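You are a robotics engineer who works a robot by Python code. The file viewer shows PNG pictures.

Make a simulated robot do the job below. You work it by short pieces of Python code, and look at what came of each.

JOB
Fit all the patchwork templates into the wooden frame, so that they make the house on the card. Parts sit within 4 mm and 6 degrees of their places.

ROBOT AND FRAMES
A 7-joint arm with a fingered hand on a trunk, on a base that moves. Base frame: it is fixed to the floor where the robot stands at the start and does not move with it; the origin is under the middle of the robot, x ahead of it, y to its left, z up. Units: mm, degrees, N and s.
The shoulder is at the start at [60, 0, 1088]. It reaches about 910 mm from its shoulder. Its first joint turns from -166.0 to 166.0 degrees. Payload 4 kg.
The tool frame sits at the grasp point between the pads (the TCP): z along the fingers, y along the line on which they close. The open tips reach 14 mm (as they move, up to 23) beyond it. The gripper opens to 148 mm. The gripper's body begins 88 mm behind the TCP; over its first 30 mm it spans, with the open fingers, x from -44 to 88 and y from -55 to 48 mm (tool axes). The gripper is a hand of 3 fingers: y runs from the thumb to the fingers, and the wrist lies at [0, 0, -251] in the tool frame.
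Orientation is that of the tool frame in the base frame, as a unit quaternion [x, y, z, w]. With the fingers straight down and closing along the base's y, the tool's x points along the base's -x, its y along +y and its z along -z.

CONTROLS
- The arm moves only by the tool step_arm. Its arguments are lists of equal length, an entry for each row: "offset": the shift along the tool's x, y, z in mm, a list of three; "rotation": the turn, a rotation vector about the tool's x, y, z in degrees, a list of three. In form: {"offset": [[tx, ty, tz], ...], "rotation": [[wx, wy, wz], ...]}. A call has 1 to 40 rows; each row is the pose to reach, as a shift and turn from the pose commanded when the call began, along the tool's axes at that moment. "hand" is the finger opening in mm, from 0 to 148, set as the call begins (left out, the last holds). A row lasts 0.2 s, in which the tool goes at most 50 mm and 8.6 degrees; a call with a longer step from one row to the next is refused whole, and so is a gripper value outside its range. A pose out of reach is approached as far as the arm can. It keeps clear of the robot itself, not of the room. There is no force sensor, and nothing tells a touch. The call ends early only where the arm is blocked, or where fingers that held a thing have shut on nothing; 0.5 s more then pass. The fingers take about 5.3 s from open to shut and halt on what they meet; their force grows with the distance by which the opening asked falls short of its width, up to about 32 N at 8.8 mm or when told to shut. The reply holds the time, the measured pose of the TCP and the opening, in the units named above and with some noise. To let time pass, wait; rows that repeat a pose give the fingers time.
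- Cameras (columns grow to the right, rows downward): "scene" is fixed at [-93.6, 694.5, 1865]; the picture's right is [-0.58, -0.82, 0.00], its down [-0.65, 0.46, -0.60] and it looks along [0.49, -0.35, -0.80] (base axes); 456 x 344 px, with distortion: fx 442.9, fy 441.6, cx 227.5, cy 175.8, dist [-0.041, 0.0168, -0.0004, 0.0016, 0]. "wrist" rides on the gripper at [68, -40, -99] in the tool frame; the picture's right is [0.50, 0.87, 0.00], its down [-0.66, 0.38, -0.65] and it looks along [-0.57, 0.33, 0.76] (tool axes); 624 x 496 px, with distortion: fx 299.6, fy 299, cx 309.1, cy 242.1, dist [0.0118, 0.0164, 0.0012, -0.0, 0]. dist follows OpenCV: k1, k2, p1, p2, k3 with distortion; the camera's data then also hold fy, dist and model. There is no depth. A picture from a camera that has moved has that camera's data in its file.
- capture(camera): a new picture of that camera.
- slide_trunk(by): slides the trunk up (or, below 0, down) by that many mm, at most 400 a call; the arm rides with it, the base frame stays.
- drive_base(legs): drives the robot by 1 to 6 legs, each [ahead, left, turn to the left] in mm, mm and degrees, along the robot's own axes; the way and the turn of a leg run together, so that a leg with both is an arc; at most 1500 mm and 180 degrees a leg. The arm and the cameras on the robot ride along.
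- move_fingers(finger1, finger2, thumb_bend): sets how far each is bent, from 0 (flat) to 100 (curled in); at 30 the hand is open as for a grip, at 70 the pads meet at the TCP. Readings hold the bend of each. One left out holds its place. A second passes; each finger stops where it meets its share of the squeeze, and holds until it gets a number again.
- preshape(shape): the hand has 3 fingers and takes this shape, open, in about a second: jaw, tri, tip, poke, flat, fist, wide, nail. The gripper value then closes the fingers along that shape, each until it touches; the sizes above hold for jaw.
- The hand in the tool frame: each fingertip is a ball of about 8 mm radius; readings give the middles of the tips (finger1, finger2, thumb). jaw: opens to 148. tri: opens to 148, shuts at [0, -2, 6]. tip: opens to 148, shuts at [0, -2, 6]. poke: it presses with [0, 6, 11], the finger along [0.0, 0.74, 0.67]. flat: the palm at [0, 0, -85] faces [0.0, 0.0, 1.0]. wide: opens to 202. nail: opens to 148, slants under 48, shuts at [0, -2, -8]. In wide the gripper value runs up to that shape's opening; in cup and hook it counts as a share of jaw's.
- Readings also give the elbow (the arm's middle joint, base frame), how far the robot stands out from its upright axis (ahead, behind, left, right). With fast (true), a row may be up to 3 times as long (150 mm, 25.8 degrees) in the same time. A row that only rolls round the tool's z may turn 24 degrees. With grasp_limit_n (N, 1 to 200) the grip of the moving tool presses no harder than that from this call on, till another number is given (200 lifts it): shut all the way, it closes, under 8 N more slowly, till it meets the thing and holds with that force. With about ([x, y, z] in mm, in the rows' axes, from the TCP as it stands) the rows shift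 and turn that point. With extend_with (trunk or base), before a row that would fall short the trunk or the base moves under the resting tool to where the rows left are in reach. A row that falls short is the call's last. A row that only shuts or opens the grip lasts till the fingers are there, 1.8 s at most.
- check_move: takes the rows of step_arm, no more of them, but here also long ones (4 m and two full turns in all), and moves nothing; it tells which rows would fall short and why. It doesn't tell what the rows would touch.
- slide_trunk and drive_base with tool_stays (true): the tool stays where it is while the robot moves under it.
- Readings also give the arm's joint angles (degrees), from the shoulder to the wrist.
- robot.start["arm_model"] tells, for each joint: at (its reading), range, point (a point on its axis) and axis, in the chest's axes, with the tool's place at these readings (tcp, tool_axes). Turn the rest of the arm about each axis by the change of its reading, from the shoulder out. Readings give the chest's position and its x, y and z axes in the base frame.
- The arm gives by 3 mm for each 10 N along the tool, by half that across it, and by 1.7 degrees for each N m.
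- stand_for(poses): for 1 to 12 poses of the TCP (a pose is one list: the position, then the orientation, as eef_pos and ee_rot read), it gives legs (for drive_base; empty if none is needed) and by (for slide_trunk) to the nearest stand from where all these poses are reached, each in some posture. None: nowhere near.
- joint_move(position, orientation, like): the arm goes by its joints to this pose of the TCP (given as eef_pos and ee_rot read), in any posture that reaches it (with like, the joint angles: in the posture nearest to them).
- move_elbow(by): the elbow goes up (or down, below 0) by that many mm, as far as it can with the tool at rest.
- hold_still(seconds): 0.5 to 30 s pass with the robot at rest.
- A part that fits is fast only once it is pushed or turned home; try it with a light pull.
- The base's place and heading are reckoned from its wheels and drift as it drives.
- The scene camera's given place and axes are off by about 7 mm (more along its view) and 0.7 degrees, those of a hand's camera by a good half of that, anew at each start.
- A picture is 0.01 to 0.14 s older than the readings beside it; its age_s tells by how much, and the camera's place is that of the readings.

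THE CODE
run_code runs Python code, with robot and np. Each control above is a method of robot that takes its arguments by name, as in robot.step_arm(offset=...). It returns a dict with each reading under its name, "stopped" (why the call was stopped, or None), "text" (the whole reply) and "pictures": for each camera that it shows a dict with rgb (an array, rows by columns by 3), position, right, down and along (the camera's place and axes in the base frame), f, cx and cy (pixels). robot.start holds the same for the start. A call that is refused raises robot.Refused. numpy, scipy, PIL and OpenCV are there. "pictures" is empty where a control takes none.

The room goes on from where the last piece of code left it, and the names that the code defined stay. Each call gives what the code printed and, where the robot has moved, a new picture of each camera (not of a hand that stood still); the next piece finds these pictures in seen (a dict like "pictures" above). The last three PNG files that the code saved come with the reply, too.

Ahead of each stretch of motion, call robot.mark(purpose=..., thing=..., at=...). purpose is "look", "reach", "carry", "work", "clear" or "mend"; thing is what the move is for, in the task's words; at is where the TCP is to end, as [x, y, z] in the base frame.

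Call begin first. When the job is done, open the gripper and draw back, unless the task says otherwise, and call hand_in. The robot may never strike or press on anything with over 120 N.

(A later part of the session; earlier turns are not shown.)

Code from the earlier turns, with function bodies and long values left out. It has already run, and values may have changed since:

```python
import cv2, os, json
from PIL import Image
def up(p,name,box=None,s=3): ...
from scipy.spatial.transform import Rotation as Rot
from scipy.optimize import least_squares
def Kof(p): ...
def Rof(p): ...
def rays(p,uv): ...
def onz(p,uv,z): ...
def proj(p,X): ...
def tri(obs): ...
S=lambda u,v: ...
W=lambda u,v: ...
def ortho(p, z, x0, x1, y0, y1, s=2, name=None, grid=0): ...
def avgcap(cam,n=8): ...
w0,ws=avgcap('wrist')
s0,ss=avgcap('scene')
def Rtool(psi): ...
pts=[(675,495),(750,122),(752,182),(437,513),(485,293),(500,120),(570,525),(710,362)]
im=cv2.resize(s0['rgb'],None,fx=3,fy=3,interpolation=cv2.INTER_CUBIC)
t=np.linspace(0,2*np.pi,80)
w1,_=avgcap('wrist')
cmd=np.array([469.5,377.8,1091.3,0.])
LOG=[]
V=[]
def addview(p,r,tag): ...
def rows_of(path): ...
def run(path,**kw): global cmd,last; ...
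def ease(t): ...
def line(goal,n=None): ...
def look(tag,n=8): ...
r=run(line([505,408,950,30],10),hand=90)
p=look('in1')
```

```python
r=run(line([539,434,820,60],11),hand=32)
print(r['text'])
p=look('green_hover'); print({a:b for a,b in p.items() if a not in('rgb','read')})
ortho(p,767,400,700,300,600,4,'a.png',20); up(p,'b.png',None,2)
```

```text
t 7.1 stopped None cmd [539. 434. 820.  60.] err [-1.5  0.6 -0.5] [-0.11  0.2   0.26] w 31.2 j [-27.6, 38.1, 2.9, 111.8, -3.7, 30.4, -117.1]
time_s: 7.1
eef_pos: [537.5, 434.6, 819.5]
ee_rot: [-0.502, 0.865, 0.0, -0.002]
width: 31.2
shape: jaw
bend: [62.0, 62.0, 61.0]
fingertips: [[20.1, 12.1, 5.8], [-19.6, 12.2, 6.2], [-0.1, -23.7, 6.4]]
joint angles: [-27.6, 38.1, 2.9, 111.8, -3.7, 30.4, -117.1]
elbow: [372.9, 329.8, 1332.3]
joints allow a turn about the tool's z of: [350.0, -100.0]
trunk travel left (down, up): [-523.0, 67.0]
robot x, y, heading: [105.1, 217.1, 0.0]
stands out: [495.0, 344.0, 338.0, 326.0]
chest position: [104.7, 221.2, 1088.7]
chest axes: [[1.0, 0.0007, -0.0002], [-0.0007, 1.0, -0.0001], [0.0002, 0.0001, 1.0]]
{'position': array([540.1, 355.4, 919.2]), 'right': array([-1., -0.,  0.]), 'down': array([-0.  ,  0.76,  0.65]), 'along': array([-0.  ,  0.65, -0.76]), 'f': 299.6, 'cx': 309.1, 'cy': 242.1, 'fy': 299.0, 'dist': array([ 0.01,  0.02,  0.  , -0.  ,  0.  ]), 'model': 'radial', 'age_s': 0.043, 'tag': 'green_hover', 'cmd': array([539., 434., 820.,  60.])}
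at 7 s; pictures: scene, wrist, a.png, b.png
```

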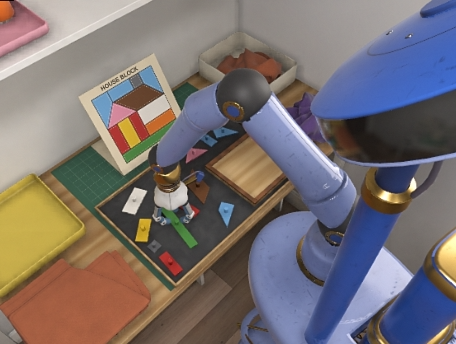

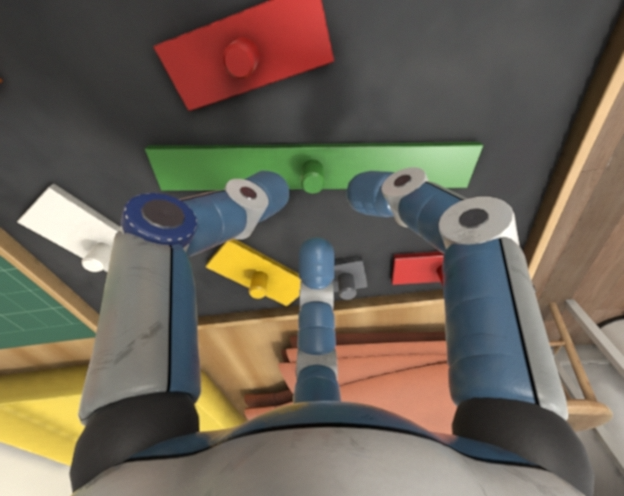

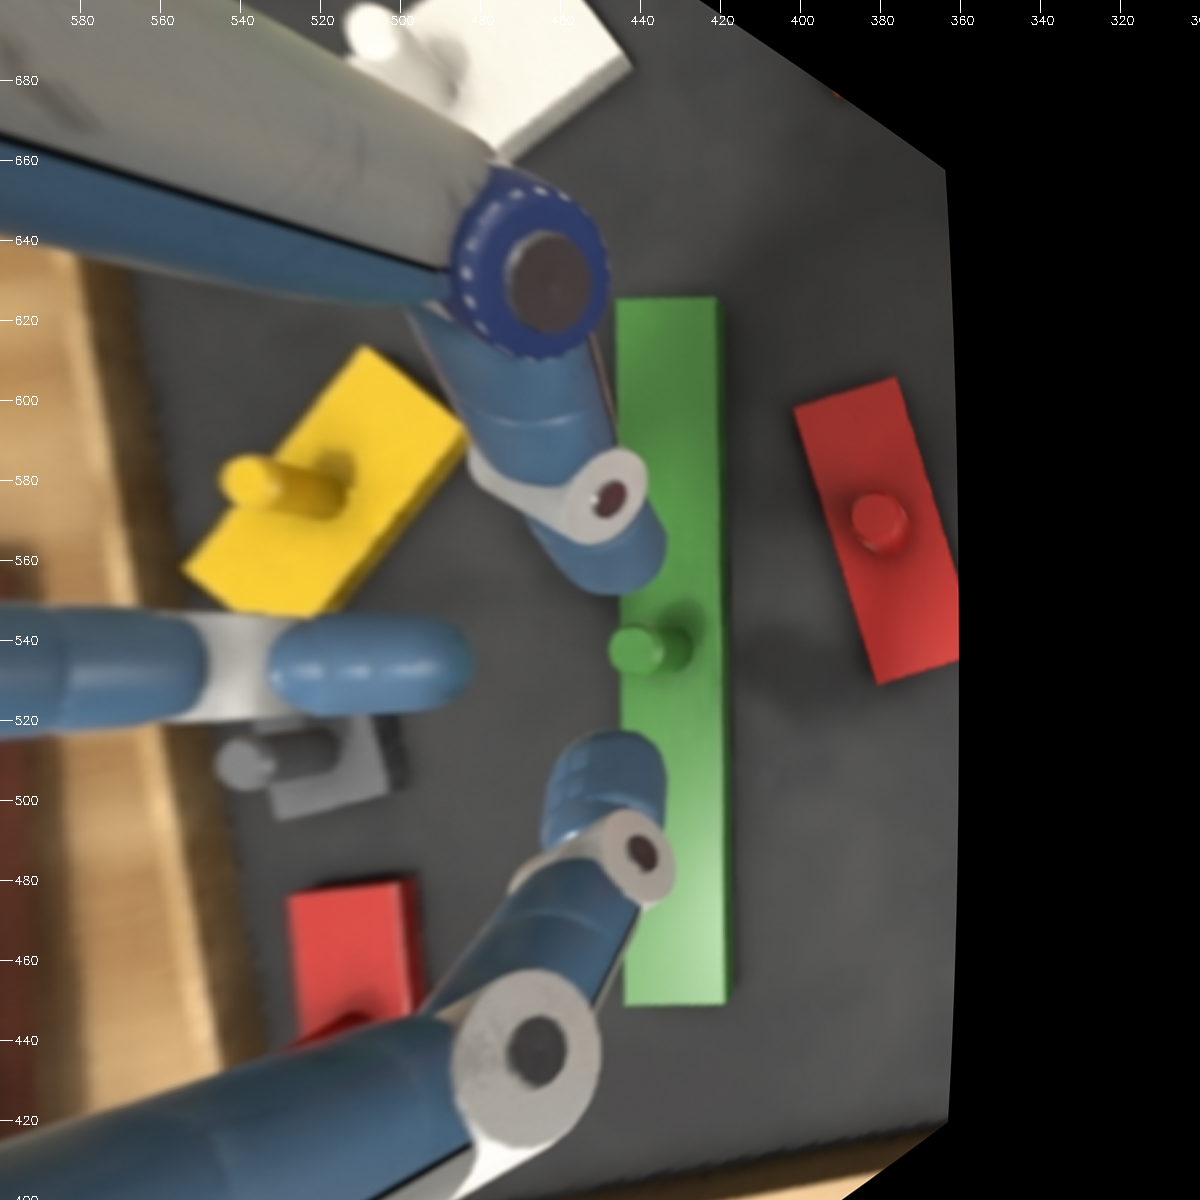

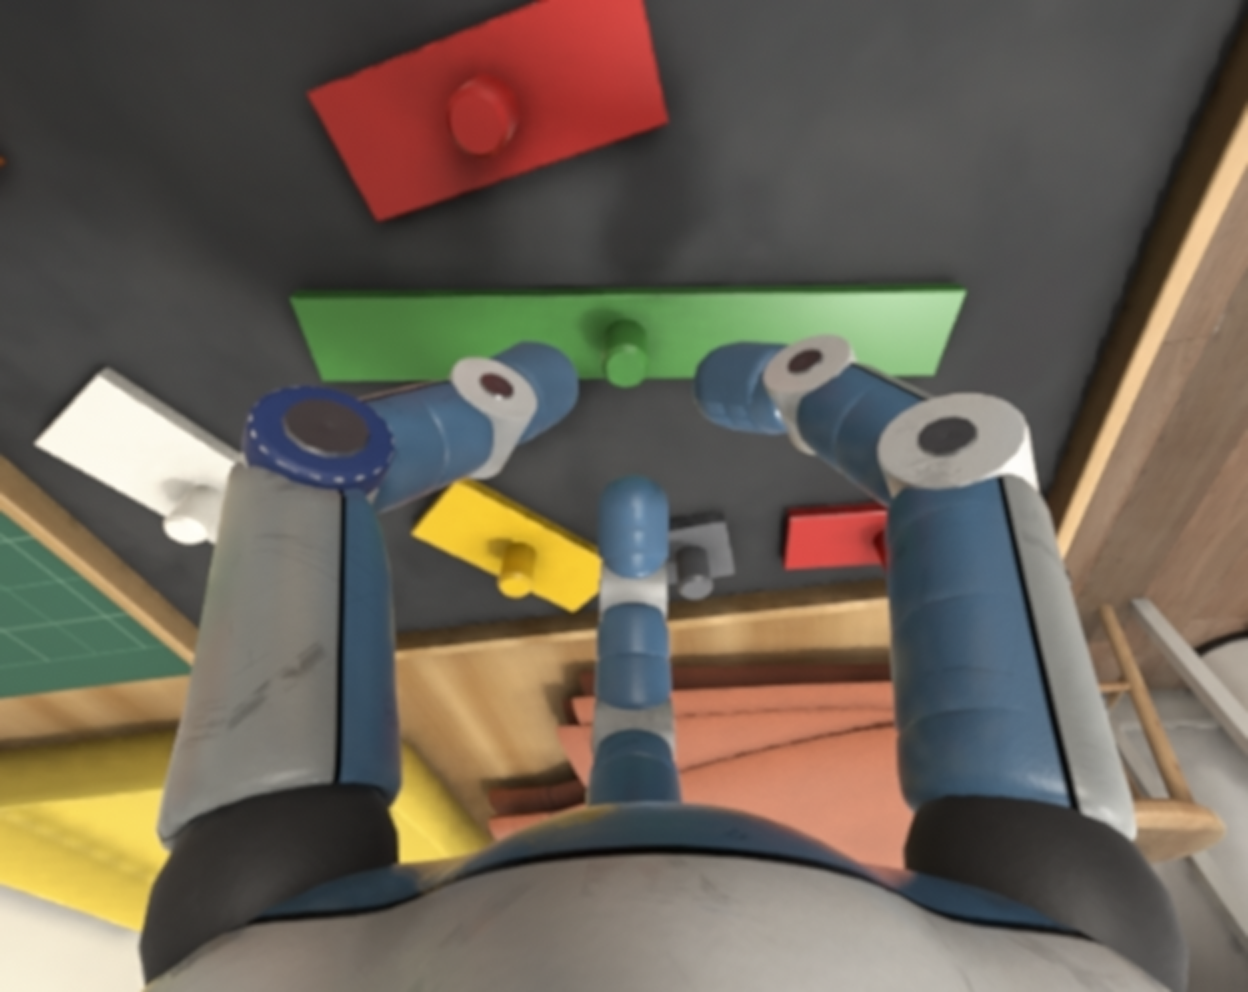

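```python
from scipy.special import ndtr
from scipy.ndimage import map_coordinates
def design(L=178.,x1=27.2,x2=60.8,x3=88.3,xa=44.1,xc1=107.4,xc2=137,y1=26.7,y2=57.4,y3=100,y4=148.8):
    rc=lambda a,b,c,d:[(a,b),(c,b),(c,d),(a,d)]
    D={'green':rc(0,0,L,y1),'redA':rc(0,y1,x1,y3),'yellow':rc(x1,y1,x2,y3),'redB':rc(x2,y1,x3,y3),'orange':rc(x3,y1,L,y2),'white':rc(x3,y2,L,y3),
    'pink':[(0,y3),(x3,y3),(xa,y4)],'brown':[(x3,y3),(L,y3),(xc2,y4),(xa,y4)],'blueL':[(0,y3),(xa,y4),(xa,L),(0,L)],'blueM':rc(xa,y4,xc1,L),'gray':rc(xc1,y4,xc2,L),'blueR':[(L,y3),(L,L),(xc2,L),(xc2,y4)]}
    return {k:np.array(v,float)-L/2 for k,v in D.items()}
def cen(P):
    Q=np.roll(P,-1,0);c=P[:,0]*Q[:,1]-Q[:,0]*P[:,1];return ((P+Q)*c[:,None]).sum(0)/(3*c.sum())
def inset(P,g):
    e=np.roll(P,-1,0)-P;e/=np.linalg.norm(e,axis=1)[:,None];n=np.c_[e[:,1],-e[:,0]];d=(n*P).sum(1)-g
    return np.array([np.linalg.solve(np.array([n[i-1],n[i]]),[d[i-1],d[i]]) for i in range(len(P))])
def r2(t): t=np.radians(t);return np.array([[np.cos(t),-np.sin(t)],[np.sin(t),np.cos(t)]])
D=design(); SH={k:inset(v,.6)-cen(v) for k,v in D.items()}
PO={'green':[538,434,.5],'redA':[568,381,-74],'redB':[441,514,-85],'yellow':[576,521,-128],'white':[679,494,-53],'orange':[714,362,-66],'gray':[512,523,-80],'pink':[727,253,-87],'brown':[615,313,-179],'blueM':[755,182,13],'blueR':[490,295,-141.7],'blueL':[752,121,-17]}
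PO={k:np.array(v,float) for k,v in PO.items()}
ZT=767.;TH=5.;KH=18.;KR=6.
def world(sh,po,z): return np.c_[sh@r2(po[2]).T+po[:2],np.full(len(sh),z)]
def mk(polys):
    m=np.zeros((496,624),np.uint8)
    for q in polys: cv2.fillPoly(m,[(np.array(q)/2).astype(np.int32)],1)
    return m
MASK={148:mk([[(130,900),(85,480),(95,400),(160,360),(145,260),(190,205),(250,190),(295,225),(303,270),(280,320),(285,440),(275,490),(330,570),(380,780),(400,992),(100,992)],[(930,790),(975,540),(1025,470),(1010,350),(975,260),(1000,210),(1070,192),(1140,260),(1175,380),(1222,420),(1200,992),(900,992)],[(595,810),(600,630),(630,610),(660,630),(680,810)],[(300,850),(630,795),(950,850),(950,992),(300,992)]]),
91:mk([[(130,900),(80,480),(85,400),(150,365),(225,370),(305,325),(350,290),(390,265),(440,285),(452,335),(400,420),(310,465),(285,490),(335,580),(380,780),(400,992),(100,992)],[(930,790),(965,540),(1005,480),(915,385),(850,375),(825,325),(855,278),(1010,278),(1030,325),(1095,372),(1180,380),(1212,420),(1200,992),(900,992)],[(592,810),(600,575),(630,550),(665,575),(680,810)],[(300,850),(630,795),(950,850),(950,992),(300,992)]]),
31:mk([[(158,850),(228,465),(250,405),(300,383),(375,398),(450,378),(465,358),(525,338),(570,355),(580,395),(545,435),(500,478),(385,510),(402,650),(400,992),(150,992)],[(900,800),(885,500),(790,440),(720,430),(692,395),(705,352),(760,340),(845,332),(865,365),(930,397),(1010,395),(1035,450),(1065,540),(1140,820),(1140,992),(900,992)],[(588,810),(598,500),(632,472),(670,500),(682,810)],[(300,850),(630,795),(950,850),(950,992),(300,992)]])}
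for v,m in zip(V,[148,148,91,31]): v['mask']=m
def knobhull(p,c,ax=np.array([0,0,1.]),kr=None):
    kr=kr or KR
    t=np.linspace(0,2*np.pi,16,endpoint=False);ring=np.c_[kr*np.cos(t),kr*np.sin(t),0*t]
    return cv2.convexHull(proj(p,np.r_[c+ring,c+ring+ax*KH]).astype(np.float32)).reshape(-1,2)
def infront(p,X):
    c=(np.atleast_2d(X)-p['position'])@Rof(p); return (c[:,2]>20)&(np.abs(c[:,0])<1.6*c[:,2])&(np.abs(c[:,1])<1.4*c[:,2])
def getmask(p,knobs=(),extra=()):
    m=MASK[p['mask']].copy()
    for c in knobs:
        if infront(p,c)[0]: cv2.fillPoly(m,[knobhull(p,np.array(c)).round().astype(np.int32)],1)
    for X in extra: cv2.fillPoly(m,[cv2.convexHull(proj(p,X).round().astype(np.int32))],1)
    m[:1]=1;m[-1:]=1;m[:,:1]=1;m[:,-1:]=1
    return cv2.dilate(m,np.ones((3,3),np.uint8))
SIG=1.0
def edge_obs(p,A,B,mask,th=0,srch=3,seg=10,half=3.0,margin=3.5):
    # edge A->B of a CCW top face (outside on the right). returns list of (t, uv, side width px, contrast, rms, cin, cout)
    im=p['rgb'].astype(np.float32) if 'f32' not in p else p['f32']
    Lw=np.linalg.norm(B-A);e=(B-A)/Lw;nw=np.array([e[1],-e[0],0])
    ts=np.linspace(0,1,200);X=A+(B-A)*ts[:,None];ok=infront(p,X)
    if ok.sum()<5: return []
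    ts=ts[ok];uv=proj(p,X[ok]);s=np.r_[0,np.cumsum(np.linalg.norm(np.diff(uv,axis=0),axis=1))]
    if s[-1]<2*margin+3: return []
    n=max(1,int(round((s[-1]-2*margin)/seg)));b=np.linspace(margin,s[-1]-margin,n+1);out=[]
    for i in range(n):
        tt=np.interp(np.linspace(b[i],b[i+1],11),s,ts);X=A+(B-A)*tt[:,None];q=proj(p,X)
        tg=q[-1]-q[0];tg/=np.linalg.norm(tg);nn=np.array([tg[1],-tg[0]])
        if (proj(p,X[5]+nw*.5)[0]-q[5])@nn<0: nn=-nn
        w=max(0,(proj(p,X[5]-[0,0,th])[0]-q[5])@nn) if th else 0
        ss=np.arange(-srch-half,srch+half+w+.01,.5)
        G=q[:,None,:]+ss[None,:,None]*nn
        if G[...,0].min()<1 or G[...,1].min()<1 or G[...,0].max()>622 or G[...,1].max()>494: continue
        mm=mask[G[...,1].round().astype(int),G[...,0].round().astype(int)]
        if mm[:,(ss>=-half)&(ss<=half+w)].any(): continue
        pr=cv2.remap(im,G[...,0].astype(np.float32),G[...,1].astype(np.float32),cv2.INTER_CUBIC).mean(0)
        g=np.linalg.norm(np.gradient(pr,axis=0),axis=1);g[(ss<-srch)|(ss>srch+min(w,1.5))]=0
        d0=ss[np.argmax(g)]
        if w>1.5 and d0>w*.6: d0-=w
        sel=(ss>=d0-half)&(ss<=d0+w+half);x=ss[sel];y=pr[sel];best=[]
        ds=d0+np.arange(-1.5,1.51,.1)
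        if sel.sum()<7: continue
        for d in ds:
            a=ndtr((x-d)/SIG);c=ndtr((x-d-w)/SIG)
            if w>.05:
                M=np.r_[np.c_[1-a,a-c,c],[[-.55*.25,.25,0]]];Y=np.r_[y,np.zeros((1,3))]
            else: M=np.c_[1-a,a];Y=y
            co=np.linalg.solve(M.T@M+1e-6*np.eye(M.shape[1]),M.T@Y);best.append((((M@co-Y)**2).mean(),co))
        E=np.array([z[0] for z in best]);j=E.argmin()
        if j in(0,len(ds)-1): continue
        d=ds[j]+.1*.5*(E[j-1]-E[j+1])/(E[j-1]-2*E[j]+E[j+1]);co=best[j][1]
        out.append(dict(t=tt[5],uv=q[5]+d*nn,nn=nn,w=w,d=d,con=max(np.linalg.norm(co[0]-co[-1]),np.linalg.norm(co[0]-co[1])*min(1,w/2)),rms=np.sqrt(E[j]),cin=co[0],cout=co[-1]))
    return out
def undist(p,uv): return cv2.undistortPoints(np.array(uv,float).reshape(-1,1,2),Kof(p),np.array(p['dist'])).reshape(-1,2)
def poly_obs(p,Xw,mask,th,**kw):
    O=[]
    for i in range(len(Xw)):
        for o in edge_obs(p,Xw[i],Xw[(i+1)%len(Xw)],mask,th,**kw):
            if o['con']>20 and o['rms']<.08*o['con']+1: o['e']=i;O.append(o)
    if not O: return None
    return dict(e=np.array([o['e'] for o in O]),uv=np.array([o['uv'] for o in O]),n=np.c_[undist(p,[o['uv'] for o in O]),np.ones(len(O))],w=np.array([o['w'] for o in O]),d=np.array([o['d'] for o in O]),wt=np.array([(1 if o['w']<.3 else .5)*min(1,o['con']/60) for o in O]),raw=O)
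def line_res(Rc,pc,Xw,O):
    C=(Xw-pc)@Rc;N=np.cross(C,np.roll(C,-1,0));N/=np.linalg.norm(N[:,:2],axis=1)[:,None]
    return (N[O['e']]*O['n']).sum(1)*299.3
def fit2d(p,k,po,z,mask,srchs=(5,2.5,1.5),th=None):
    po=np.array(po,float);O=None
    for s in srchs:
        O=poly_obs(p,world(SH[k],po,z),mask,TH if th is None else th,srch=s)
        if O is None or len(O['e'])<3: return po,None,None
        p0=po.copy();Rc=Rof(p)
        f=lambda x:np.r_[line_res(Rc,p['position'],world(SH[k],x,z),O)*O['wt'],(x-p0)*.03]
        po=least_squares(f,po,loss='soft_l1',f_scale=.3).x
    return po,O,line_res(Rc,p['position'],world(SH[k],po,z),O)
OB={}
for i,v in enumerate(V):
    m=getmask(v,[np.r_[q[:2],ZT] for q in PO.values()])
    for k in PO:
        po,O,res=fit2d(v,k,PO[k],ZT,m)
        if O is not None: OB[i,k]=O; print(i,k,po,len(res),np.bincount(O['e']),res.std().round(2),[res[O['e']==e].mean().round(2) for e in np.unique(O['e'])])
```

```text
0 green [536.63 434.59   0.58] 15 [7 1 6 1] 0.2 [np.float64(0.34), np.float64(0.23), np.float64(0.1), np.float64(0.88)]
0 redB [440.24 515.06 -86.47] 5 [1 2 1 1] 0.36 [np.float64(0.83), np.float64(0.41), np.float64(0.17), np.float64(0.14)]
0 yellow [ 573.14  522.65 -128.42] 4 [1 2 1] 0.25 [np.float64(0.1), np.float64(-0.01), np.float64(0.49)]
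0 white [678.87 495.64 -52.74] 6 [2 1 2 1] 0.27 [np.float64(0.77), np.float64(0.58), np.float64(0.14), np.float64(0.55)]
0 orange [713.8  361.91 -65.34] 3 [1 0 2] 0.43 [np.float64(0.97), np.float64(0.08)]
0 pink [729.86 249.53 -89.15] 4 [1 2 1] 0.38 [np.float64(0.88), np.float64(0.06), np.float64(0.1)]
0 brown [ 615.62  311.24 -179.42] 7 [2 0 3 2] 0.17 [np.float64(0.11), np.float64(0.16), np.float64(-0.0)]
0 blueR [ 489.38  294.6  -144.26] 5 [2 1 0 2] 0.27 [np.float64(0.24), np.float64(0.06), np.float64(0.07)]
0 blueL [750.21 121.52  -9.96] 5 [1 0 1 3] 0.47 [np.float64(0.11), np.float64(0.07), np.float64(0.23)]
1 green [538.18 437.14   0.84] 22 [10  1 10  1] 0.12 [np.float64(0.04), np.float64(0.18), np.float64(0.01), np.float64(0.51)]
1 redA [568.01 383.38 -73.05] 8 [1 2 1 4] 0.42 [np.float64(0.65), np.float64(1.15), np.float64(0.15), np.float64(0.17)]
1 redB [441.1  517.03 -84.22] 9 [1 4 1 3] 0.31 [np.float64(0.34), np.float64(0.84), np.float64(0.81), np.float64(0.21)]
1 yellow [ 576.79  526.04 -128.92] 6 [1 2 1 2] 0.41 [np.float64(0.47), np.float64(1.16), np.float64(0.64), np.float64(0.17)]
1 white [679.21 497.73 -52.9 ] 8 [4 1 2 1] 0.1 [np.float64(0.45), np.float64(0.41), np.float64(0.26), np.float64(0.37)]
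1 orange [715.47 364.08 -64.16] 6 [1 1 3 1] 0.49 [np.float64(1.36), np.float64(0.03), np.float64(0.06), np.float64(0.12)]
1 pink [728.25 257.68 -86.95] 6 [3 0 3] 0.06 [np.float64(0.0), np.float64(-0.0)]
1 brown [ 614.74  315.4  -178.18] 17 [5 4 5 3] 0.28 [np.float64(0.29), np.float64(0.79), np.float64(0.33), np.float64(0.29)]
1 blueR [ 490.92  298.75 -142.13] 16 [6 3 2 5] 0.4 [np.float64(0.52), np.float64(0.42), np.float64(-0.1), np.float64(0.24)]
1 blueL [753.41 123.16 -20.04] 9 [3 2 0 4] 0.78 [np.float64(0.02), np.float64(1.27), np.float64(0.35)]
2 green [536.79 432.58   0.7 ] 34 [16  1 15  2] 0.11 [np.float64(-0.13), np.float64(0.08), np.float64(-0.04), np.float64(0.03)]
2 redA [566.81 378.03 -73.24] 15 [3 7 0 5] 0.55 [np.float64(-0.0), np.float64(0.26), np.float64(1.32)]
2 redB [440.92 513.37 -86.6 ] 5 [0 2 1 2] 0.58 [np.float64(0.1), np.float64(0.0), np.float64(0.01)]
2 yellow [ 575.11  520.1  -127.63] 11 [2 4 2 3] 0.24 [np.float64(0.45), np.float64(0.58), np.float64(0.4), np.float64(0.29)]
2 white [676.97 492.38 -52.75] 13 [6 1 4 2] 0.24 [np.float64(0.3), np.float64(0.05), np.float64(0.1), np.float64(0.03)]
2 orange [714.01 360.52 -64.71] 12 [7 2 3] 0.25 [np.float64(-0.36), np.float64(-0.0), np.float64(-0.22)]
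2 gray [509.96 523.2  -75.24] 4 [2 2] 0.01 [np.float64(0.0), np.float64(0.0)]
2 pink [727.71 252.86 -87.05] 7 [4 0 3] 0.17 [np.float64(-0.01), np.float64(0.0)]
2 brown [ 613.71  311.45 -178.17] 35 [ 9  8 10  8] 0.42 [np.float64(0.6), np.float64(0.98), np.float64(0.6), np.float64(0.24)]
3 green [537.14 433.66  -0.3 ] 43 [32  4  3  4] 0.89 [np.float64(-0.05), np.float64(-0.19), np.float64(-1.07), np.float64(-0.14)]
3 redA [567.28 378.28 -74.  ] 35 [ 5 11  6 13] 0.74 [np.float64(0.29), np.float64(1.02), np.float64(0.29), np.float64(1.13)]
3 redB [441.88 511.35 -84.87] 8 [0 3 2 3] 0.6 [np.float64(1.33), np.float64(-0.0), np.float64(0.19)]
3 yellow [ 575.57  518.79 -128.59] 11 [0 5 1 5] 0.19 [np.float64(0.45), np.float64(-0.0), np.float64(0.12)]
3 white [676.13 491.65 -52.52] 18 [7 4 7] 0.45 [np.float64(-1.02), np.float64(0.0), np.float64(-0.18)]
at 7 s; pictures: none, as the robot has not moved
```

```python
p=V[3]
print(p['rgb'][138:152,350:380].mean(1))
print(p['rgb'][183:196,435:460].mean(1))
print(p['rgb'][183:196,332:345].mean(1))
print(p['rgb'][247:262,402:430].mean(1))
print(p['rgb'][278:291,400:425].mean(1))
def overlay(p,polys,name,box=None,s=3,pts=()):
    box=box or (0,0,p['rgb'].shape[1],p['rgb'].shape[0])
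    im=cv2.resize(p['rgb'][box[1]:box[3],box[0]:box[2]],None,fx=s,fy=s,interpolation=cv2.INTER_CUBIC)
    T=lambda uv:(((np.array(uv)-box[:2]+.5)*s-.5)*16).round().astype(np.int32)
    for X in polys:
        X=np.concatenate([np.linspace(X[i],X[(i+1)%len(X)],20) for i in range(len(X))]);ok=infront(p,X);uv=T(np.clip(proj(p,X),-2000,2000))
        for i in range(len(X)-1):
            if ok[i] and ok[i+1]: cv2.line(im,tuple(map(int,uv[i])),tuple(map(int,uv[i+1])),(0,255,255),1,cv2.LINE_AA,4)
    for q in pts: cv2.circle(im,tuple(map(int,T(q))),24,(255,0,255),-1,cv2.LINE_AA,4)
    Image.fromarray(im).save(name)
for i,nm in((3,'a.png'),(2,'b.png')):
    overlay(V[i],[],nm,(0,0,520,330),3,np.concatenate([O['uv'] for (j,k),O in OB.items() if j==i]))
```

```text
[[ 64.33  64.63  63.53]
 [ 61.57  62.03  60.8 ]
 [ 56.87  57.9   55.9 ]
 [ 50.43  53.87  49.07]
 [ 46.1   55.53  43.47]
 [ 46.33  64.83  41.77]
 [ 48.27  75.07  41.43]
 [ 56.53  88.3   47.93]
 [ 83.6  118.73  73.47]
 [113.23 152.67 101.8 ]
 [125.8  170.83 113.7 ]
 [125.93 175.6  113.8 ]
 [124.13 175.93 111.97]
 [123.03 175.53 110.87]]
[[144.04 190.48 132.04]
 [141.04 184.68 129.56]
 [136.6  176.04 126.24]
 [126.52 159.68 118.32]
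 [107.48 132.4  103.4 ]
 [ 86.96 103.76  87.8 ]
 [ 77.84  88.88  83.68]
 [ 77.32  86.44  87.84]
 [ 77.2   87.08  91.8 ]
 [ 77.32  88.88  95.6 ]
 [ 76.76  90.36  98.6 ]
 [ 74.92  90.2  100.6 ]
 [ 71.6   88.52 101.08]]
[[100.38 160.31  87.31]
 [100.15 159.77  87.  ]
 [100.15 159.    86.92]
 [100.38 157.08  87.62]
 [ 98.69 149.85  87.38]
 [ 89.31 128.77  80.54]
 [ 74.08  98.31  68.38]
 [ 65.62  76.46  62.92]
 [ 67.54  70.69  66.08]
 [ 69.62  70.15  68.77]
 [ 70.77  71.    70.08]
 [ 72.46  72.62  71.31]
 [ 73.92  74.08  73.  ]]
[[ 72.14  71.04  70.71]
 [ 70.25  68.75  68.64]
 [ 67.64  65.61  65.36]
 [ 64.93  60.04  59.71]
 [ 63.5   51.04  50.57]
 [ 67.96  41.04  39.96]
 [ 77.14  32.64  30.79]
 [ 86.11  26.54  24.14]
 [ 97.54  27.93  25.29]
 [124.46  46.    42.5 ]
 [164.43  72.57  68.5 ]
 [196.64  87.5   82.96]
 [210.64  85.96  81.07]
 [214.89  80.79  75.54]
 [216.54  78.68  73.36]]
[[217.48  76.92  71.2 ]
 [217.56  77.24  71.52]
 [215.64  78.08  72.6 ]
 [207.6   79.56  74.44]
 [185.64  79.04  74.6 ]
 [147.8   73.76  70.48]
 [107.8   67.8   65.56]
 [ 83.2   67.08  65.56]
 [ 74.12  69.04  67.8 ]
 [ 70.96  69.16  68.08]
 [ 69.24  67.76  66.36]
 [ 67.04  65.16  63.48]
 [ 65.    61.96  58.96]]
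at 7 s; pictures: a.png, b.png
```

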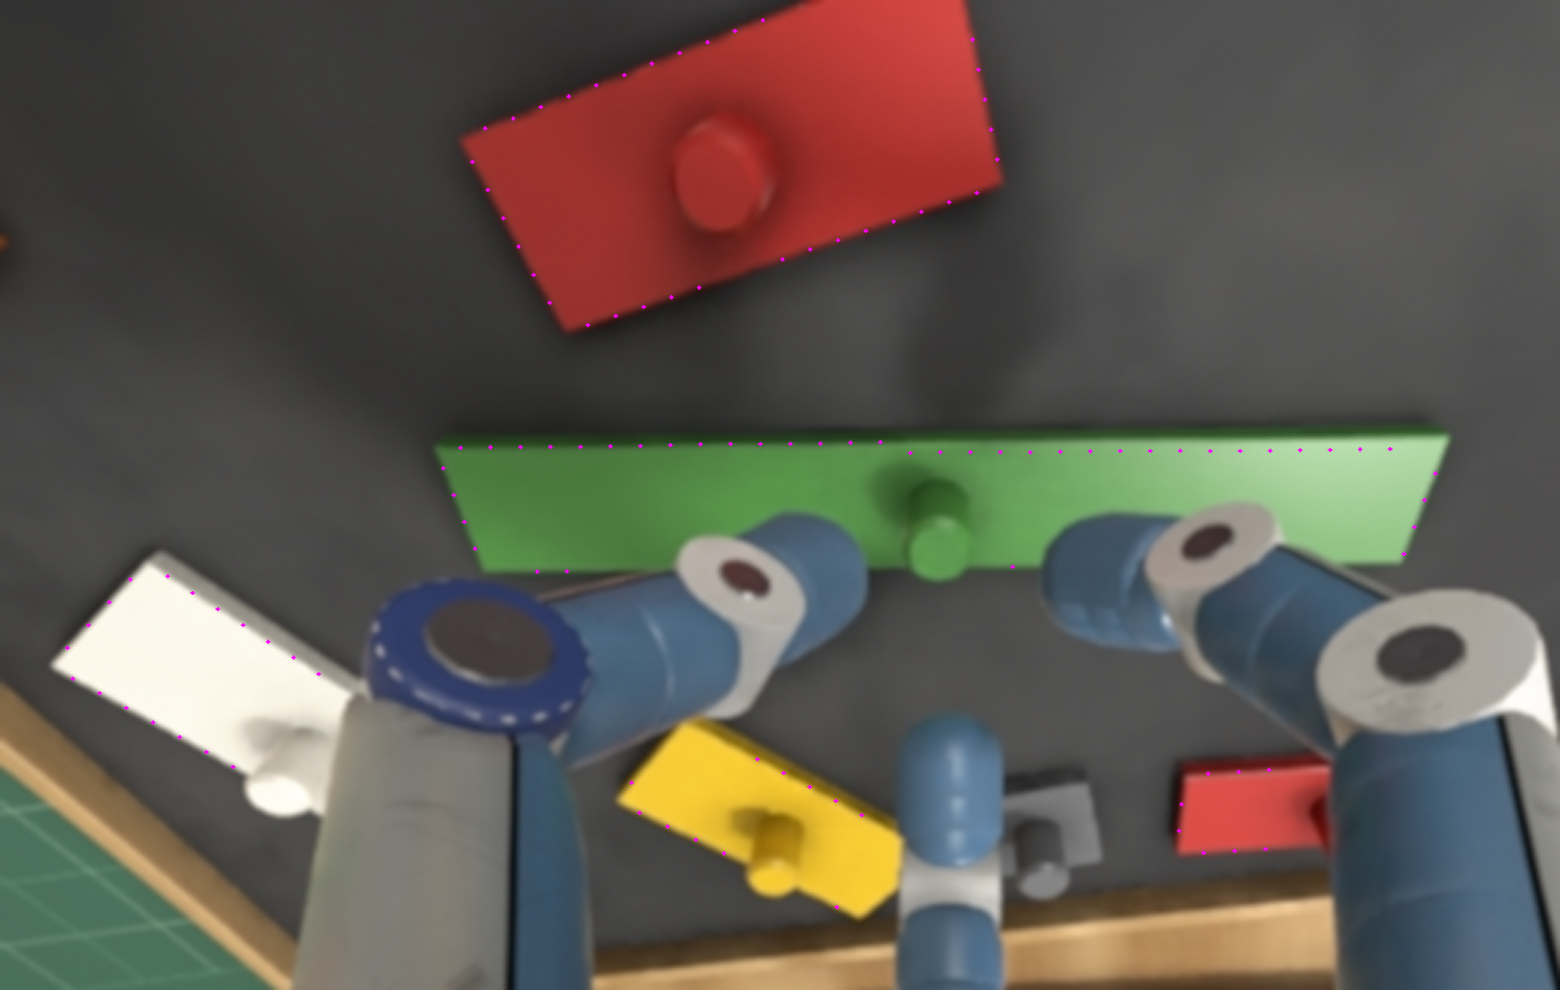

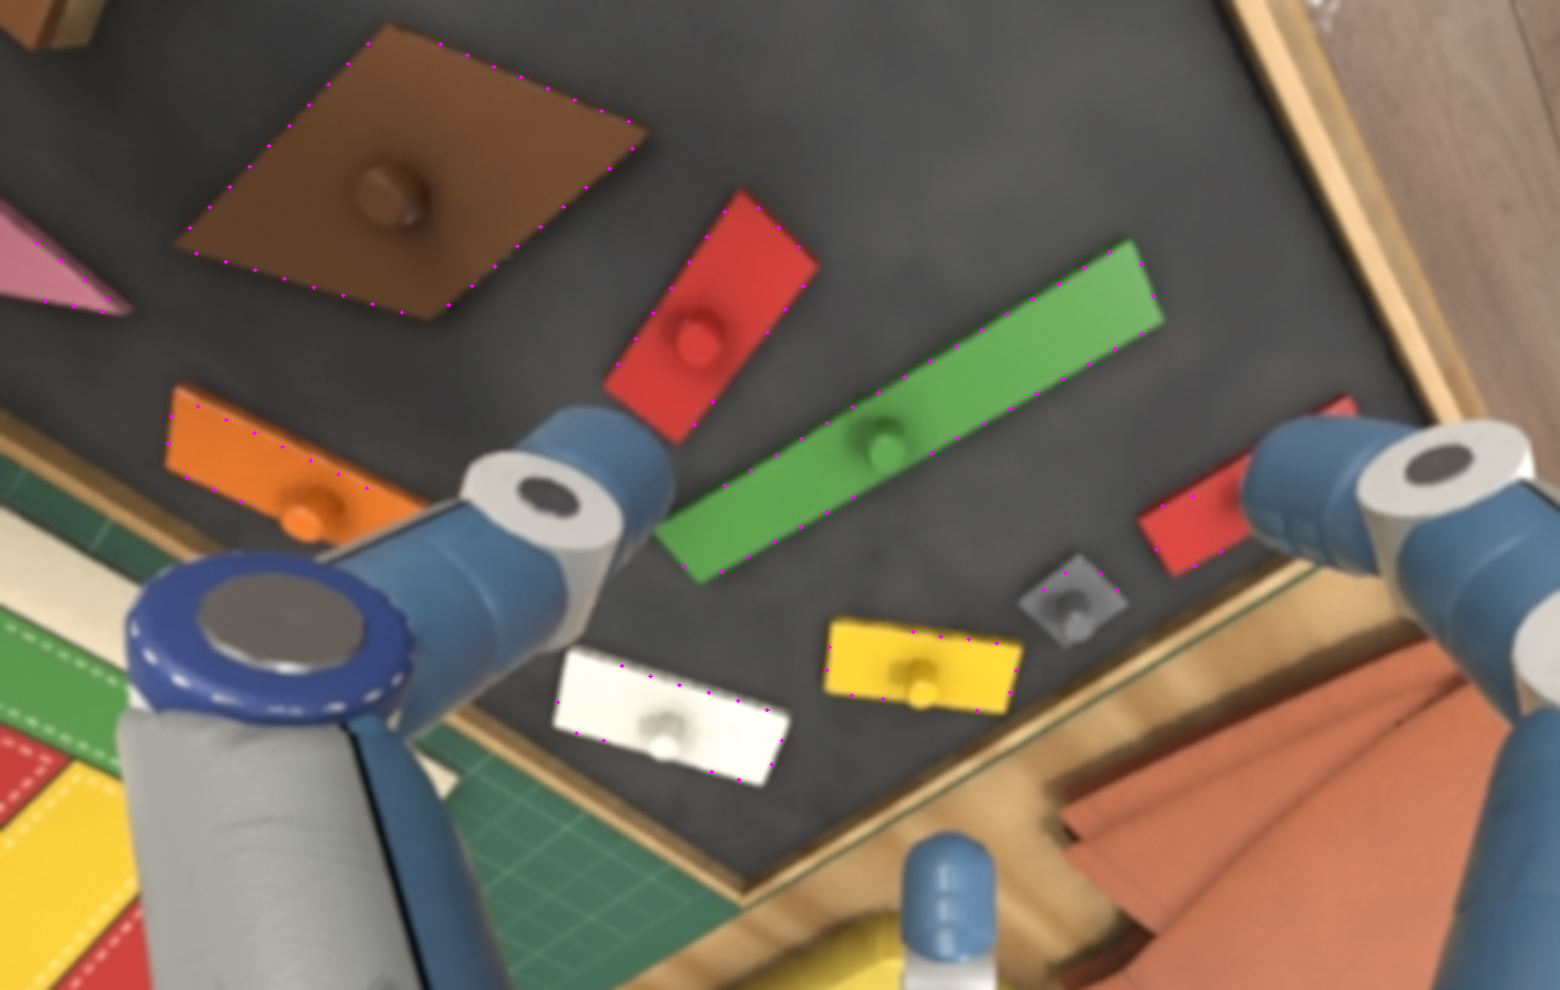

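```python
SIG=1.1
def edge_obs(p,A,B,mask,th=0,srch=3,seg=10,half=3.0,margin=3.5,col=None):
    im=p['rgb'].astype(np.float32)
    Lw=np.linalg.norm(B-A);e=(B-A)/Lw;nw=np.array([e[1],-e[0],0])
    ts=np.linspace(0,1,200);X=A+(B-A)*ts[:,None];ok=infront(p,X)
    if ok.sum()<5: return []
    ts=ts[ok];uv=proj(p,X[ok]);s=np.r_[0,np.cumsum(np.linalg.norm(np.diff(uv,axis=0),axis=1))]
    if s[-1]<2*margin+3: return []
    n=max(1,int(round((s[-1]-2*margin)/seg)));b=np.linspace(margin,s[-1]-margin,n+1);out=[]
    for i in range(n):
        tt=np.interp(np.linspace(b[i],b[i+1],11),s,ts);X=A+(B-A)*tt[:,None];qq=proj(p,np.r_[X,[X[5]+nw*.5,X[5]-[0,0,th]]]);q=qq[:11]
        tg=q[-1]-q[0];tg/=np.linalg.norm(tg);nn=np.array([tg[1],-tg[0]])
        if (qq[11]-q[5])@nn<0: nn=-nn
        w=max(0,(qq[12]-q[5])@nn)
        ss=np.arange(-srch-half,srch+half+w+.01,.5)
        G=q[:,None,:]+ss[None,:,None]*nn
        if G[...,0].min()<1 or G[...,1].min()<1 or G[...,0].max()>622 or G[...,1].max()>494: continue
        mm=mask[G[...,1].round().astype(int),G[...,0].round().astype(int)]
        if mm[:,(ss>=-half+1)&(ss<=half+w-1)].any(): continue
        pr=cv2.remap(im,G[...,0].astype(np.float32),G[...,1].astype(np.float32),cv2.INTER_CUBIC).mean(0)
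        gr=np.gradient(pr,axis=0);g=np.linalg.norm(gr,axis=1)
        if w>1.0: g=-(gr@pr[1])      # top -> darker side
        g[(ss<-srch)|(ss>srch)]=-1e9
        d0=ss[np.argmax(g)]
        sel=(ss>=d0-half)&(ss<=d0+w+half);x=ss[sel];y=pr[sel];best=[]
        ds=d0+np.arange(-1.5,1.51,.15)
        if sel.sum()<7: continue
        for d in ds:
            a=ndtr((x-d)/SIG);c=ndtr((x-d-w)/SIG)
            if w>.05:
                M=np.r_[np.c_[1-a,a-c,c],[[-.45*.4,.4,0]]];Y=np.r_[y,np.zeros((1,3))]
            else: M=np.c_[1-a,a];Y=y
            co=np.linalg.solve(M.T@M+1e-6*np.eye(M.shape[1]),M.T@Y);best.append((((M@co-Y)**2).mean(),co))
        E=np.array([z[0] for z in best]);j=E.argmin()
        if j in(0,len(ds)-1): continue
        d=ds[j]+.15*.5*(E[j-1]-E[j+1])/(E[j-1]-2*E[j]+E[j+1]);co=best[j][1]
        out.append(dict(t=tt[5],uv=q[5]+d*nn,nn=nn,w=w,d=d,con=max(np.linalg.norm(co[0]-co[-1]),np.linalg.norm(co[0]-co[1])*min(1,w/2)),rms=np.sqrt(E[j]),cin=co[0],cout=co[-1]))
    return out
OB={}
for i,v in enumerate(V):
    m=getmask(v,[np.r_[q[:2],ZT] for q in PO.values()])
    for k in PO:
        po,O,res=fit2d(v,k,PO[k]+([0,0,0],[0,3,0],[-1,-1,0],[-1,-2,0])[i],ZT,m,(4,2,1.5))
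        if O is not None: OB[i,k]=O; print(i,k,po,len(res),np.bincount(O['e']),res.std().round(2),np.array([res[O['e']==e].mean() for e in np.unique(O['e'])]))
# nominal mount
for v in V:
    Rt=Rot.from_quat(v['read']['ee_rot']); print(Rt.inv().apply(v['position']-v['read']['eef_pos']),(Rt.inv()*Rot.from_matrix(Rof(v))).as_rotvec(degrees=True))
```

```text
0 green [536.64 434.58   0.59] 15 [7 1 6 1] 0.21 [0.35 0.24 0.1  0.9 ]
0 redB [440.24 515.02 -86.68] 5 [1 2 1 1] 0.4 [0.94 0.44 0.17 0.14]
0 yellow [ 572.95  522.25 -128.59] 4 [1 2 1] 0.42 [0.14 0.01 1.  ]
0 white [678.54 495.38 -52.62] 7 [3 1 2 1] 0.22 [0.77 0.58 0.25 0.56]
0 orange [713.56 361.79 -64.62] 4 [2 0 2] 0.55 [1.24 0.16]
0 pink [729.58 249.64 -87.99] 5 [2 2 1] 0.57 [1.28 0.09 0.28]
0 brown [ 612.21  311.92 -177.95] 11 [3 3 3 2] 0.27 [0.16 0.51 0.81 0.32]
0 blueR [ 489.16  294.85 -143.25] 8 [4 1 1 2] 0.37 [0.72 0.25 0.21 0.21]
0 blueL [749.66 121.41 -10.62] 6 [1 0 1 4] 0.58 [0.33 0.16 0.43]
1 green [538.15 437.13   0.84] 23 [10  1 11  1] 0.12 [0.08 0.19 0.02 0.54]
1 redA [567.99 383.37 -73.07] 8 [1 2 1 4] 0.43 [0.74 1.14 0.16 0.17]
1 redB [441.07 517.01 -84.26] 9 [1 4 1 3] 0.32 [0.34 0.89 0.83 0.22]
1 yellow [ 576.6   525.79 -128.69] 7 [1 3 1 2] 0.35 [0.47 1.08 0.64 0.31]
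1 white [679.1  497.64 -52.97] 8 [4 1 2 1] 0.1 [0.52 0.4  0.31 0.37]
1 orange [714.99 363.86 -64.37] 9 [4 1 3 1] 0.58 [1.37 0.04 0.29 0.15]
1 pink [727.96 257.91 -86.99] 7 [4 0 3] 0.07 [-0. -0.]
1 brown [ 614.72  315.4  -178.17] 17 [5 4 5 3] 0.3 [0.29 0.84 0.32 0.29]
1 blueR [ 490.9   298.75 -142.13] 16 [6 3 2 5] 0.4 [ 0.54  0.42 -0.09  0.24]
1 blueL [753.45 123.18 -20.15] 9 [3 2 0 4] 0.82 [0.03 1.39 0.38]
2 green [536.79 432.58   0.7 ] 34 [16  1 15  2] 0.11 [-0.11  0.08 -0.03  0.03]
2 redA [566.68 378.09 -73.28] 16 [3 7 0 6] 0.48 [-0.    0.37  1.2 ]
2 redB [441.22 510.62 -80.56] 6 [0 3 1 2] 0.4 [0.72 0.   0.33]
2 yellow [ 574.66  519.52 -129.65] 12 [2 6 2 2] 0.22 [0.45 0.41 0.38 0.84]
2 white [676.88 492.24 -52.61] 14 [6 2 4 2] 0.2 [0.44 0.07 0.18 0.08]
2 orange [711.45 359.24 -61.15] 13 [8 2 3] 0.65 [0.81 0.   0.52]
2 gray [511.49 520.28 -70.11] 5 [2 2 1] 0.53 [0.83 0.01 0.41]
2 pink [727.63 252.92 -87.07] 7 [4 0 3] 0.18 [-0.01  0.  ]
2 brown [ 613.63  311.45 -178.16] 36 [ 9  9 10  8] 0.43 [0.63 1.04 0.6  0.29]
3 green [537.13 432.42   0.67] 47 [33  4  6  4] 0.3 [-0.2  -0.19 -0.41 -0.17]
3 redA [567.27 378.29 -74.  ] 35 [ 5 11  6 13] 0.75 [0.29 1.04 0.29 1.12]
3 redB [441.93 510.45 -82.92] 9 [0 4 2 3] 0.52 [1.17 0.   0.33]
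3 yellow [ 575.59  518.78 -128.57] 11 [0 5 1 5] 0.19 [0.45 0.   0.12]
3 white [676.12 491.65 -52.52] 18 [7 4 7] 0.45 [-1.02  0.   -0.18]
3 gray [511.79 519.46 -75.14] 3 [2 1] 0.0 [-0.  0.]
[ 68.3 -39.5 -99.5] [-37.12 -21.34  57.31]
[ 66.6 -40.1 -98.7] [-37.05 -21.31  57.32]
[ 66.94 -39.85 -98.99] [-36.83 -21.48  57.38]
[ 67.82 -41.35 -99.55] [-36.82 -21.31  57.42]
at 7 s; pictures: none, as the robot has not moved
```

```python
from scipy.sparse import lil_matrix
NAMES=list(PO)
MP=np.array([68.4,-39.5,-99.2]); 
a_=np.radians(30);el=np.arccos(.7552)
MR=np.array([[np.sin(a_),np.cos(a_),0],[-np.cos(a_)*np.cos(el),np.sin(a_)*np.cos(el),-np.sin(el)],[-np.cos(a_)*np.sin(el),np.sin(a_)*np.sin(el),np.cos(el)]]).T
def tool_of(v):
    Rt=Rof(v)@MR.T; return v['position']-Rt@MP,Rt
for v in V:
    t,Rt=tool_of(v); print(t-v['cmd'][:3],np.array(v['read']['eef_pos'])-v['cmd'][:3],(Rot.from_matrix(Rt)*Rtool(v['cmd'][3]).inv()).as_rotvec(degrees=True))
SH0={k:v.copy() for k,v in SH.items()}
def lines_of(P):
    e=np.roll(P,-1,0)-P;e/=np.linalg.norm(e,axis=1)[:,None];n=np.c_[e[:,1],-e[:,0]];return n,(n*P).sum(1)
def shape_from(k,x):
    P=SH0[k].copy()
    if k=='pink': P[0,0]-=x[0]/2;P[1,0]+=x[0]/2;P[2,1]+=x[1];P[2,0]+=x[2]
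    elif k=='brown': P[1,0]+=x[0];P[2:,1]+=x[1];P[2,0]+=x[2];P[3,0]+=x[3]
    elif k=='blueL': P[1:3,0]+=x[0];P[0,1]-=x[1];P[1,1]-=x[2]
    elif k=='blueR': P[2:,0]-=x[0];P[0,1]-=x[1];P[3,1]-=x[2]
    else: P+=np.sign(P)*np.array(x[:2])/2
    return P-cen(P)
def cam_corr(v,mount,dv):
    Rc=Rof(v);t,Rt=tool_of(v)
    pc=v['position']+Rt@mount[:3];Rc=Rc@Rot.from_rotvec(mount[3:],degrees=True).as_matrix()
    Rd=Rot.from_rotvec(dv[3:],degrees=True).as_matrix()
    return Rd@Rc,t+Rd@(pc-t)+dv[:3]
def corrected(v,mount,dv=np.zeros(6)):
    q=dict(v);Rc,pc=cam_corr(v,mount,np.array(dv));q['position']=pc;q['right'],q['down'],q['along']=Rc.T;return q
class BA:
    def __init__(s): s.x={};s.pri={};s.blocks=[]
    def var(s,k,v,sig=None,mu=None):
        s.x[k]=np.array(v,float).ravel()
        if sig is not None:
            mu=s.x[k].copy() if mu is None else np.array(mu,float);sig=np.array(sig,float)
            s.blocks.append(([k],lambda x,mu=mu,sig=sig:(x-mu)/sig,False,('prior',k)))
    def add(s,keys,f,robust=True,tag=None): s.blocks.append((keys,f,robust,tag))
    def solve(s,it=8):
        ix={};n=0
        for k,v in s.x.items(): ix[k]=np.arange(n,n+len(v));n+=len(v)
        for t in range(it):
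            H=np.eye(n)*1e-6;g=np.zeros(n);cost=0;m=0
            for keys,f,rb,tag in s.blocks:
                a=[s.x[k] for k in keys];r=f(*a);J=[]
                for i in range(len(keys)):
                    for j in range(len(a[i])):
                        b=list(a);b[i]=a[i].copy();b[i][j]+=1e-4;J.append((f(*b)-r)/1e-4)
                J=np.array(J).T;w=1/(1+(r/(2 if t>2 else 6))**2) if(rb and t>0) else np.ones(len(r));id_=np.concatenate([ix[k] for k in keys])
                H[np.ix_(id_,id_)]+=J.T@(J*w[:,None]);g[id_]+=J.T@(w*r);cost+=(w*r*r).sum();m+=len(r)
            d=-np.linalg.solve(H,g)
            for k in s.x: s.x[k]=s.x[k]+d[ix[k]]
        C=np.linalg.inv(H);s.sd={k:np.sqrt(np.diag(C)[ix[k]]) for k in s.x};s.cost=(cost,m)
MOUNT=np.zeros(6);DV={};SX={k:np.zeros(4) for k in NAMES}
def ba1():
    global MOUNT,ZT
    B=BA();B.var('m',MOUNT,[2.5]*3+[.3]*3,np.zeros(6));B.var('z',[ZT])
    for i in range(len(V)): B.var(('v',i),DV.get(i,np.zeros(6)),[.5]*3+[.1]*3 if i else [4,4,.5,.1,.1,.5],np.zeros(6))
    for k in NAMES: B.var(('p',k),PO[k],[5,5,5]);B.var(('s',k),SX[k],[1.5]*4,np.zeros(4))
    for (i,k),O in OB.items():
        B.add(['m','z',('v',i),('p',k),('s',k)],lambda m,z,dv,po,sx,i=i,k=k,O=O:line_res(*cam_corr(V[i],m,dv),world(shape_from(k,sx),po,z[0]),O)*O['wt']/.2,tag=(i,k))
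    B.solve(6);MOUNT=B.x['m'];ZT=B.x['z'][0]
    for i in range(len(V)): DV[i]=B.x['v',i]
    for k in NAMES: PO[k]=B.x['p',k];SX[k]=B.x['s',k];SH[k]=shape_from(k,SX[k])
    return B
for it in range(3):
    B=ba1();print(B.cost,MOUNT,B.sd['m'],ZT,B.sd['z'])
    if it==2: break
    OB={}
    for i,v in enumerate(V):
        q=corrected(v,MOUNT,DV[i]);m=getmask(q,[np.r_[a[:2],ZT] for a in PO.values()])
        for k in NAMES:
            O=poly_obs(q,world(SH[k],PO[k],ZT),m,TH,srch=2)
            if O is not None: OB[i,k]=O
print(DV)
for k in NAMES: print(k,PO[k],np.ptp(SH[k],axis=0),SX[k],B.sd['s',k])
def knobrings(c):
    t=np.linspace(0,2*np.pi,12,endpoint=False);ring=np.c_[KR*np.cos(t),KR*np.sin(t),0*t];return [c+ring,c+ring+[0,0,KH]]
for i,nm in((3,'a.png'),(2,'b.png')):
    overlay(corrected(V[i],MOUNT,DV[i]),[world(SH[k],PO[k],ZT) for k in NAMES]+sum([knobrings(np.r_[PO[k][:2],ZT]) for k in NAMES],[]),nm,(0,0,520,330),3,np.concatenate([O['uv'] for (j,k),O in OB.items() if j==i]))
```

```text
[0.02 0.35 0.6 ] [0.  0.2 0.3] [0.05 0.03 0.05]
[ 1.41 -0.34 -0.41] [-0.2  0.2  0.2] [0.01 0.09 0.04]
[ 2.12 -1.93 -1.96] [ 0.5 -1.9 -1.5] [-0.21  0.32  0.18]
[ 0.53 -0.28 -0.53] [-1.5  0.6 -0.5] [-0.39  0.17  0.19]
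(np.float64(201.01247553813397), 558) [-0.12  0.48  0.04  0.03 -0.37 -0.2 ] [0.87 0.9  2.5  0.09 0.16 0.18] 766.5774179165143 [2.6]
(np.float64(220.62682873501132), 583) [-0.05 -0.06  0.04  0.01 -0.36 -0.2 ] [0.85 0.88 2.5  0.09 0.15 0.18] 766.4288560655227 [2.6]
(np.float64(220.16344642708054), 579) [-0.04 -0.26  0.03 -0.   -0.35 -0.23] [0.86 0.89 2.5  0.09 0.15 0.18] 766.3875871340206 [2.6]
{0: array([ 3.55,  3.09, -0.78, -0.11,  0.1 ,  0.18]), 1: array([-0.12, -0.35, -0.45, -0.16,  0.05,  0.03]), 2: array([-0.08,  0.51,  0.58,  0.14,  0.04,  0.04]), 3: array([ 0.11, -0.2 ,  0.65,  0.17,  0.01, -0.08])}
green [539.03 432.8    0.83] [177.98  25.39] [ 1.18 -0.11  0.    0.  ] [0.42 0.08 1.5  1.5 ]
redA [569.01 378.3  -73.1 ] [27.31 73.02] [1.31 0.92 0.   0.  ] [0.07 0.18 1.5  1.5 ]
redB [442.58 511.69 -84.27] [27.91 73.14] [1.61 1.04 0.   0.  ] [0.18 0.29 1.5  1.5 ]
yellow [ 577.28  520.49 -128.72] [34.01 73.53] [1.61 1.43 0.   0.  ] [0.19 0.25 1.5  1.5 ]
white [680.33 493.22 -52.48] [89.32 41.78] [0.82 0.38 0.   0.  ] [0.28 0.22 1.5  1.5 ]
orange [716.06 359.31 -63.58] [89.24 32.52] [0.74 3.02 0.   0.  ] [0.43 0.23 1.5  1.5 ]
gray [513.76 520.75 -75.19] [28.41 29.26] [0.01 1.26 0.   0.  ] [1.48 0.29 1.5  1.5 ]
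pink [732.32 250.76 -87.11] [88.62 49.57] [3.03 2.27 0.09 0.  ] [1.04 1.12 1.18 1.5 ]
brown [ 616.16  310.91 -177.69] [132.89  49.08] [ 0.6   1.48  1.3  -1.03] [0.38 0.13 0.33 0.36]
blueM [758.18 182.03  13.03] [62.08 28.  ] [-0.02 -0.    0.    0.  ] [1.49 1.5  1.5  1.5 ]
blueR [ 491.96  294.44 -140.83] [39.77 78.81] [-0.03  3.06  1.44  0.  ] [0.27 0.55 0.41 1.5 ]
blueL [758.   120.19 -15.69] [48.74 79.5 ] [ 5.84  3.66 -0.19  0.  ] [0.83 1.01 1.17 1.5 ]
at 7 s; pictures: a.png, b.png
```

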